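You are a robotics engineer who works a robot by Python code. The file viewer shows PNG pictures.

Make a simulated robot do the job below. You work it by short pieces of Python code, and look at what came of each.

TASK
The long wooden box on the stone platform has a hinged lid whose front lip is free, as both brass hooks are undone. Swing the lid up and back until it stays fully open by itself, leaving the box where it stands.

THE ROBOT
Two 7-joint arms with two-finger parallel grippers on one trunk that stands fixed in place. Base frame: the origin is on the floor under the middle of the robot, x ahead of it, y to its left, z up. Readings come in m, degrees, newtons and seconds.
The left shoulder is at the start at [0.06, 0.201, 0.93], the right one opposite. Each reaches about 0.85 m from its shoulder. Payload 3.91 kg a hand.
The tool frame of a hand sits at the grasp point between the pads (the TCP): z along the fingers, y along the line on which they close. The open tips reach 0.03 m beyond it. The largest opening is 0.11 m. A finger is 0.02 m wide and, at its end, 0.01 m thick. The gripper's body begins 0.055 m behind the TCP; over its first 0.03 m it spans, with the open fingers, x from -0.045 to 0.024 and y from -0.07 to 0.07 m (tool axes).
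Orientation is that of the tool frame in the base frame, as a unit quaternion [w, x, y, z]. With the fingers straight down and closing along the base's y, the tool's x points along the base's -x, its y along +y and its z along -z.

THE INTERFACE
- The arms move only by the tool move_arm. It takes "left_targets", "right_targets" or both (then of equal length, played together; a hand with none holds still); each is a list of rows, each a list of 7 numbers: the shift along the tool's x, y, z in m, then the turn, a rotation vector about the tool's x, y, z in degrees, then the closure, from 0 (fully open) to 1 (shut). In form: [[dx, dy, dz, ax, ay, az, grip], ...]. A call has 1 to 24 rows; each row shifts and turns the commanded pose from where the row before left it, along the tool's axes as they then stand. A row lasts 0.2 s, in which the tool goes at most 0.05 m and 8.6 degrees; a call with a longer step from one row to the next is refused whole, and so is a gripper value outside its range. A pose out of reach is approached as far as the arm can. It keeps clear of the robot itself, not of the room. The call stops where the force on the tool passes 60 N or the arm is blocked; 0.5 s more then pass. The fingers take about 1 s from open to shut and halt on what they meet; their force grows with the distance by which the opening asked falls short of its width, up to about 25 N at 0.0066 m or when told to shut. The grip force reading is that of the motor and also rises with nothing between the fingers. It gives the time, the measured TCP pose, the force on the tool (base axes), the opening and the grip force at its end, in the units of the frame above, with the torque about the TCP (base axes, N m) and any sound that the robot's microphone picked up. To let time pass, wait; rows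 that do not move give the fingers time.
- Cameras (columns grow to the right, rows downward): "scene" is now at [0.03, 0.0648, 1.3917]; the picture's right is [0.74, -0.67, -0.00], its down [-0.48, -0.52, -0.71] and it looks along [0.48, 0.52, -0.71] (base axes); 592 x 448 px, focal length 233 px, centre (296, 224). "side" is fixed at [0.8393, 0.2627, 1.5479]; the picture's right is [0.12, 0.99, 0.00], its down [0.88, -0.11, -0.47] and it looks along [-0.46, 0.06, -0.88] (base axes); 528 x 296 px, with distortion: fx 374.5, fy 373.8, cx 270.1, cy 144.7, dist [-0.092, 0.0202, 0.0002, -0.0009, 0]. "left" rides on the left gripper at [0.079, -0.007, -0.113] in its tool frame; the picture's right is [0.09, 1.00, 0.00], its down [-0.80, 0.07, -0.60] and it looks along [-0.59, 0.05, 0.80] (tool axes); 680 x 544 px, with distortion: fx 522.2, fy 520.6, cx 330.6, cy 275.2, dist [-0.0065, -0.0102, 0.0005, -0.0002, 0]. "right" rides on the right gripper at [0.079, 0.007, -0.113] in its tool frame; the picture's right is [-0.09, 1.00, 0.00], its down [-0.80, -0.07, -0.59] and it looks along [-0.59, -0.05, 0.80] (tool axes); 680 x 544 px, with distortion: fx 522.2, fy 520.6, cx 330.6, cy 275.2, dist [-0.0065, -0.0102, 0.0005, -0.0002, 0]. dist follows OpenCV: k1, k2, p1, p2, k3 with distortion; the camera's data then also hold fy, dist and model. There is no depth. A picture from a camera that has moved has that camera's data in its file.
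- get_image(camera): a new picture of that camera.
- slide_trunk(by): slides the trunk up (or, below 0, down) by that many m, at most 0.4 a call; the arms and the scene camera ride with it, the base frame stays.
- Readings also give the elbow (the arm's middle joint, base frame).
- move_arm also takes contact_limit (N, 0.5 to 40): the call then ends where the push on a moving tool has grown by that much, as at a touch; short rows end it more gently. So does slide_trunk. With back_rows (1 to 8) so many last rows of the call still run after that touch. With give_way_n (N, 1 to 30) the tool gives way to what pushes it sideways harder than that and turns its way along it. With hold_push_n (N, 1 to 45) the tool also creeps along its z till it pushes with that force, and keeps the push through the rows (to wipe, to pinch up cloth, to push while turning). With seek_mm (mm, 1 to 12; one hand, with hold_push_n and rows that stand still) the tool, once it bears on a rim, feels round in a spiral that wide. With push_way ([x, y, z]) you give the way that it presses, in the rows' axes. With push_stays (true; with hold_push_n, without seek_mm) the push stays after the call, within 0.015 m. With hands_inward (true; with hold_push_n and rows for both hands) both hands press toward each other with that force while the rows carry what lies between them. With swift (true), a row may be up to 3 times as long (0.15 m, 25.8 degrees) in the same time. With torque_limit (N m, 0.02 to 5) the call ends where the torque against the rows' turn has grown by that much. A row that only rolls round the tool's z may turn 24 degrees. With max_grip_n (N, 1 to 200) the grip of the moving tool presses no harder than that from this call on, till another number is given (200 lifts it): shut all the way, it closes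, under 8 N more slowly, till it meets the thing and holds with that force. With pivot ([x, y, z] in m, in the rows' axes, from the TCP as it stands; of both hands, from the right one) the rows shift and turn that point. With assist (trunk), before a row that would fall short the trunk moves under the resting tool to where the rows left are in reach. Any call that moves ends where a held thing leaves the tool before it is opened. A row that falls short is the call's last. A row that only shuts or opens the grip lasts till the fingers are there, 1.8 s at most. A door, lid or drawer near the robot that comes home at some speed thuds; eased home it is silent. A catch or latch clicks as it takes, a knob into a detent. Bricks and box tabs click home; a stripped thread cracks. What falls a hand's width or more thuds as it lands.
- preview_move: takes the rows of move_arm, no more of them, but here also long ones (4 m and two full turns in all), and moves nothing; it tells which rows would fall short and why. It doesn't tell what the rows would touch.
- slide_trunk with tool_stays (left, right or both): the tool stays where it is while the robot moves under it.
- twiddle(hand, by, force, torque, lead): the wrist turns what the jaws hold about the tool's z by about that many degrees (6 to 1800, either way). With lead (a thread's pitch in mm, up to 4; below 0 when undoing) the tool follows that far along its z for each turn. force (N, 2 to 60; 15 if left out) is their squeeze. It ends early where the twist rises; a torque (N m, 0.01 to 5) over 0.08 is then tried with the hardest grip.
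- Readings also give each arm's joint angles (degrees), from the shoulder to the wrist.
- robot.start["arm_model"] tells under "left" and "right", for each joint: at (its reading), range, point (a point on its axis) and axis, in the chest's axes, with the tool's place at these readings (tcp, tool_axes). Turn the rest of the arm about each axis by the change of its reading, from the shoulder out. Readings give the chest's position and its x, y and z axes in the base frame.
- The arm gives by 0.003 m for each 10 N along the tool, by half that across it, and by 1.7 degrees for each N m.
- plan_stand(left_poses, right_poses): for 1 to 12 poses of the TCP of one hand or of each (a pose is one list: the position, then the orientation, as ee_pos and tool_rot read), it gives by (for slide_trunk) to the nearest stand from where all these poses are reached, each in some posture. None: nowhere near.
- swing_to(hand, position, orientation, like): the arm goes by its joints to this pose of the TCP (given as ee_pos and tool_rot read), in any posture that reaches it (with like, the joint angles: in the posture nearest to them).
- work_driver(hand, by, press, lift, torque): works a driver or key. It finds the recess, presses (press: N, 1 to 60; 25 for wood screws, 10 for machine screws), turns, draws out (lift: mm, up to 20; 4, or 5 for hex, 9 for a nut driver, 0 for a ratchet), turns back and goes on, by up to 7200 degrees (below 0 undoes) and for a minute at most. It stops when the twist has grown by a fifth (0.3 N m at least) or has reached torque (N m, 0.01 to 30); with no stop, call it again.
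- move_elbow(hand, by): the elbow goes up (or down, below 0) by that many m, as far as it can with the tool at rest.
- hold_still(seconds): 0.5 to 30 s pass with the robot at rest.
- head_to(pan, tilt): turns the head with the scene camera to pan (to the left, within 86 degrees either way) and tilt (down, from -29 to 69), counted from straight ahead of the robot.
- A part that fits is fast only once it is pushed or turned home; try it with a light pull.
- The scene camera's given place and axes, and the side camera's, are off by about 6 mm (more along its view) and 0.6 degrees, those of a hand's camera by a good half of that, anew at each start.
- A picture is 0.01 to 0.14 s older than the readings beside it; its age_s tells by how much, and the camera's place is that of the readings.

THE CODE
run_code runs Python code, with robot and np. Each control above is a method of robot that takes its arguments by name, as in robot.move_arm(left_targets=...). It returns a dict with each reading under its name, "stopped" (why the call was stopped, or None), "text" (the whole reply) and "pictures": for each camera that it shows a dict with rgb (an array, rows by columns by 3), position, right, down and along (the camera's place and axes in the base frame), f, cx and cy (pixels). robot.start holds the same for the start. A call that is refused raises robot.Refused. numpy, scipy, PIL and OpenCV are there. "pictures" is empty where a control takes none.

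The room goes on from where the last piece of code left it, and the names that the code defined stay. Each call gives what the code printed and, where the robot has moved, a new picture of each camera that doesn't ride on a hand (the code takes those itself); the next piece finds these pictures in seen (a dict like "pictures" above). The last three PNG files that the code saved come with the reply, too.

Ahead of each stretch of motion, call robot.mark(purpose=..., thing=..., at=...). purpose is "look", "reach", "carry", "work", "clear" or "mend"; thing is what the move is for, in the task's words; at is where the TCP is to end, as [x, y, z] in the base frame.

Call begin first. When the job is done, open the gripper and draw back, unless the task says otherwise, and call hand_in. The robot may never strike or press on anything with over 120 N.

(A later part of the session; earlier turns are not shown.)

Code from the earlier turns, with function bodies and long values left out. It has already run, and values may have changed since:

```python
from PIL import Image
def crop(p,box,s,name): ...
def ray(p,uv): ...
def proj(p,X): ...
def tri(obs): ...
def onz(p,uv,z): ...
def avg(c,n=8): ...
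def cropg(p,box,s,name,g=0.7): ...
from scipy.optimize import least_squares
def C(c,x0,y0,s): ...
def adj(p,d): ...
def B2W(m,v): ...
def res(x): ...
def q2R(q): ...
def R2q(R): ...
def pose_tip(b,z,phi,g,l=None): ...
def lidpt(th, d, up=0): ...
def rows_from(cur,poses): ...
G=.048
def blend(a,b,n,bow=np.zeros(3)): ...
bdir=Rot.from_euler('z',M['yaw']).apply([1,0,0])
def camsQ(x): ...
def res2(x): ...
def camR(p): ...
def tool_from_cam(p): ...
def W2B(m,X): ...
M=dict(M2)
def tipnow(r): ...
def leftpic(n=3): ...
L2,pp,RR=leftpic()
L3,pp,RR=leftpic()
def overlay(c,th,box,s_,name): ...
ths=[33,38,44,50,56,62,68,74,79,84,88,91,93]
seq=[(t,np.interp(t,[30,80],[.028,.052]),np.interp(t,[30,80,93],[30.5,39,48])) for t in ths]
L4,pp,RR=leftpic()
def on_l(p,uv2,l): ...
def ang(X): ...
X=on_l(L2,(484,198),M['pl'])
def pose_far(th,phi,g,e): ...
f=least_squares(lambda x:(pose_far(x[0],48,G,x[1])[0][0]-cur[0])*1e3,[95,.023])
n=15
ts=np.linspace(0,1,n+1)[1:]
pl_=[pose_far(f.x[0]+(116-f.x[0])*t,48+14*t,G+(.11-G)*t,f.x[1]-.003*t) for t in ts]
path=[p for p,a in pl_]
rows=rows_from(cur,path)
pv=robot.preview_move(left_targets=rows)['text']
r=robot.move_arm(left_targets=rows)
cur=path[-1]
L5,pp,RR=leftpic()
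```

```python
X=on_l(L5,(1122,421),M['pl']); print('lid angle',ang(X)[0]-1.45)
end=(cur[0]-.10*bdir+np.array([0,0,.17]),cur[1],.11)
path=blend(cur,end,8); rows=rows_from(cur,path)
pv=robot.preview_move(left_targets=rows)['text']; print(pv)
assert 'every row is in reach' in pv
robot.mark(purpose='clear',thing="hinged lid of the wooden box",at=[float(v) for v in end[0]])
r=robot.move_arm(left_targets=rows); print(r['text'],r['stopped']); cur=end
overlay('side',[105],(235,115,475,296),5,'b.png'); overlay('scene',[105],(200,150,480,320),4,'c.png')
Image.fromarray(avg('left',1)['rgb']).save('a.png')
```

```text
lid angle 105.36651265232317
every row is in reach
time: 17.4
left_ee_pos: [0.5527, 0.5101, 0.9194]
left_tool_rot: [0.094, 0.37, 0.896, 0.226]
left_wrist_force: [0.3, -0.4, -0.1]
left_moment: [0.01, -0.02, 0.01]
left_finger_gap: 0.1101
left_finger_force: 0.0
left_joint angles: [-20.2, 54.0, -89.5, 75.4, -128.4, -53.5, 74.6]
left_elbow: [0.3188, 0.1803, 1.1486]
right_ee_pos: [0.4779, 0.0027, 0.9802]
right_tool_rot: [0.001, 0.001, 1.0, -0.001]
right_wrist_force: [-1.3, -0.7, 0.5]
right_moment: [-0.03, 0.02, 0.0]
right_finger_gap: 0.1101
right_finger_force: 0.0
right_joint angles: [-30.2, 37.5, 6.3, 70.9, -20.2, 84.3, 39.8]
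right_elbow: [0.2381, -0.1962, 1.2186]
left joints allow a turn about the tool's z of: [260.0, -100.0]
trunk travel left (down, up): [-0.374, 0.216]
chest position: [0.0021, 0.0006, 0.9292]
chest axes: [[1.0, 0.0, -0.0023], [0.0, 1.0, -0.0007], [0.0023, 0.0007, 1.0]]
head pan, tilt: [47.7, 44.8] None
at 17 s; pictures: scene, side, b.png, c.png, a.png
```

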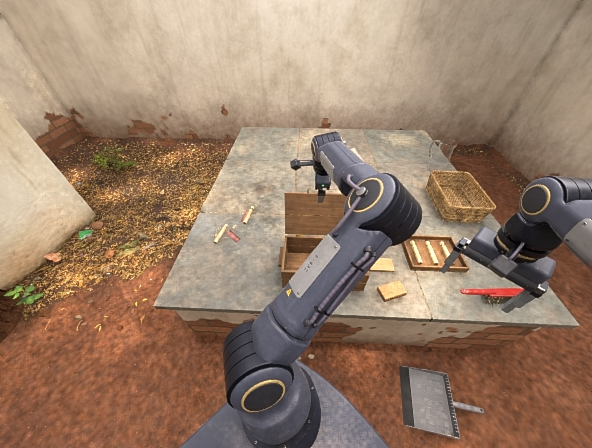

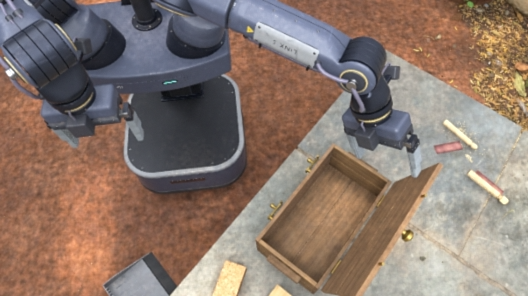

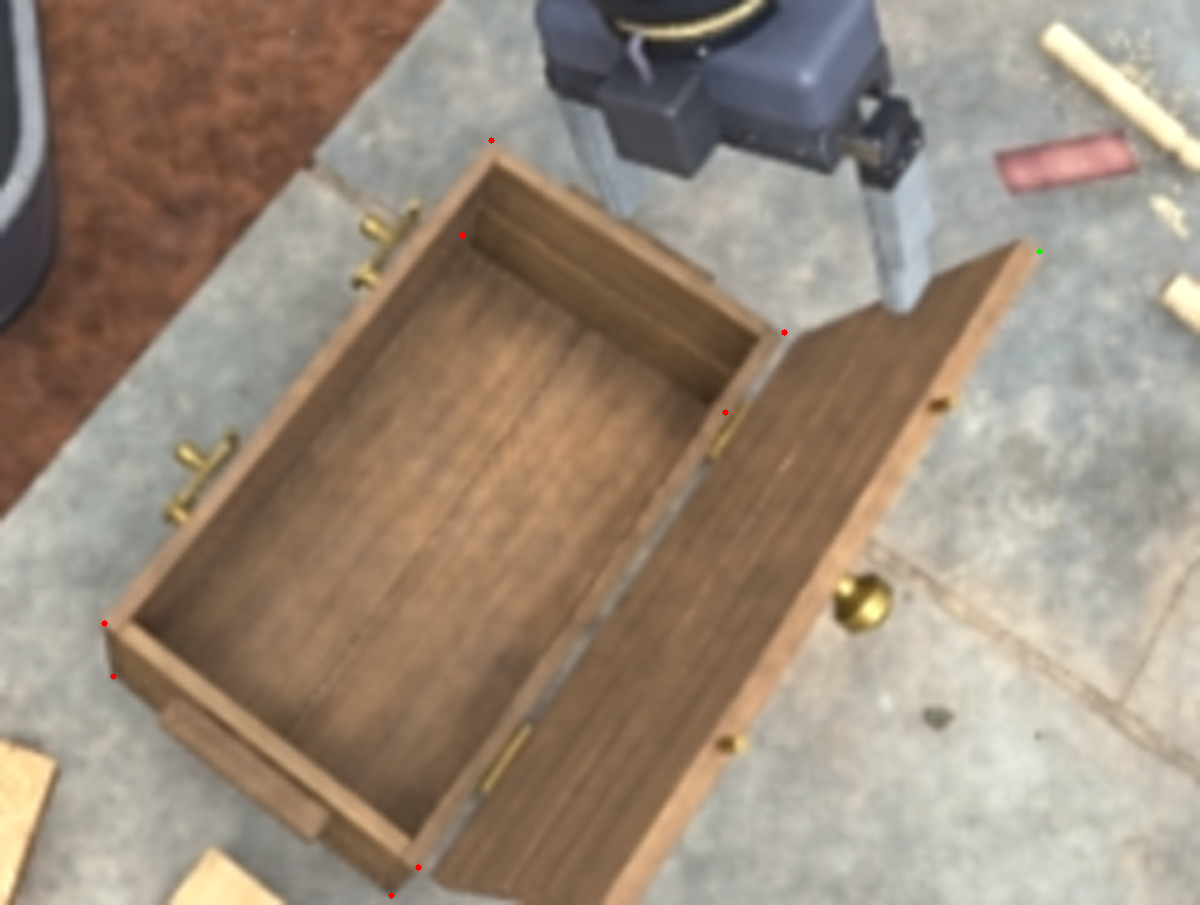

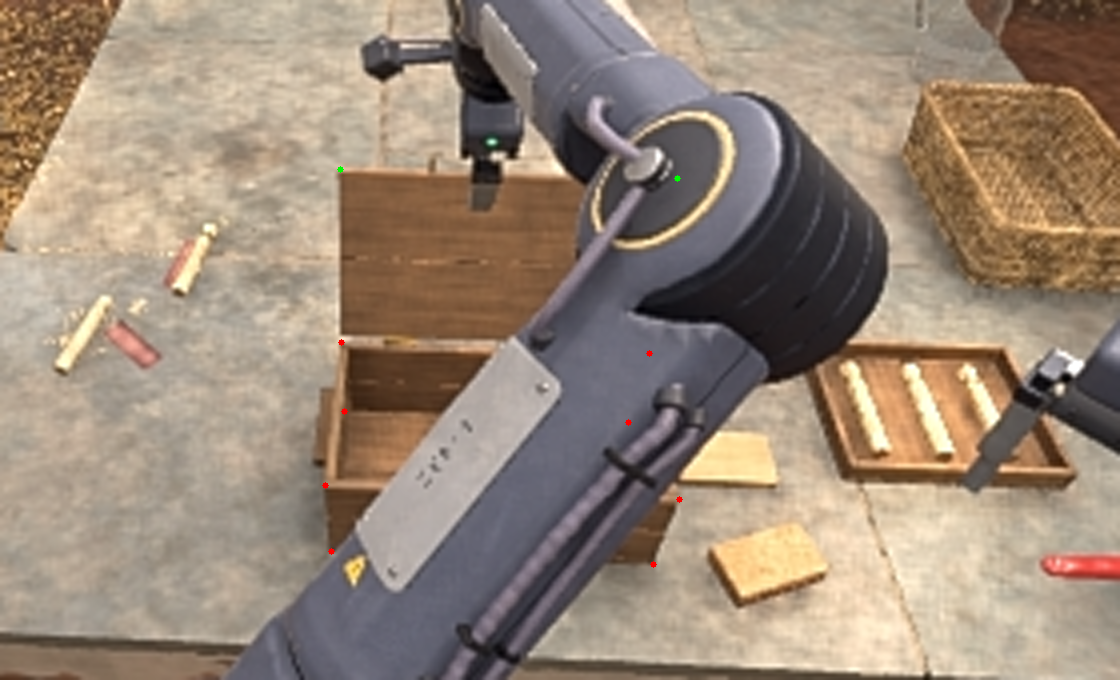

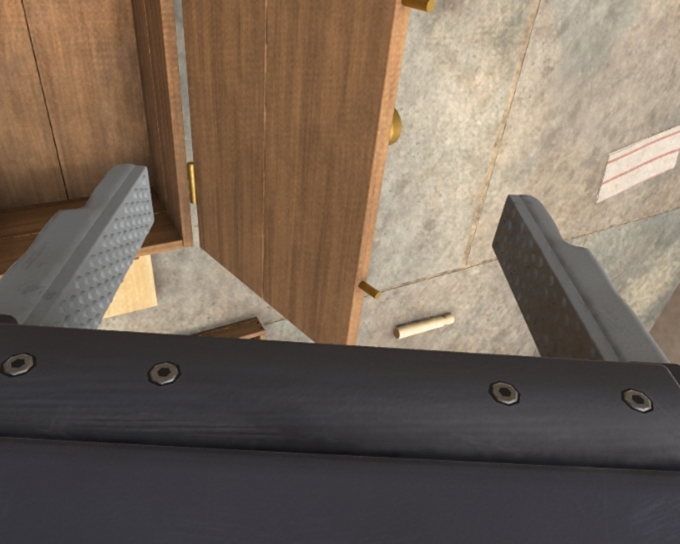

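Request:
hand_in()

```text
Handed in.
```

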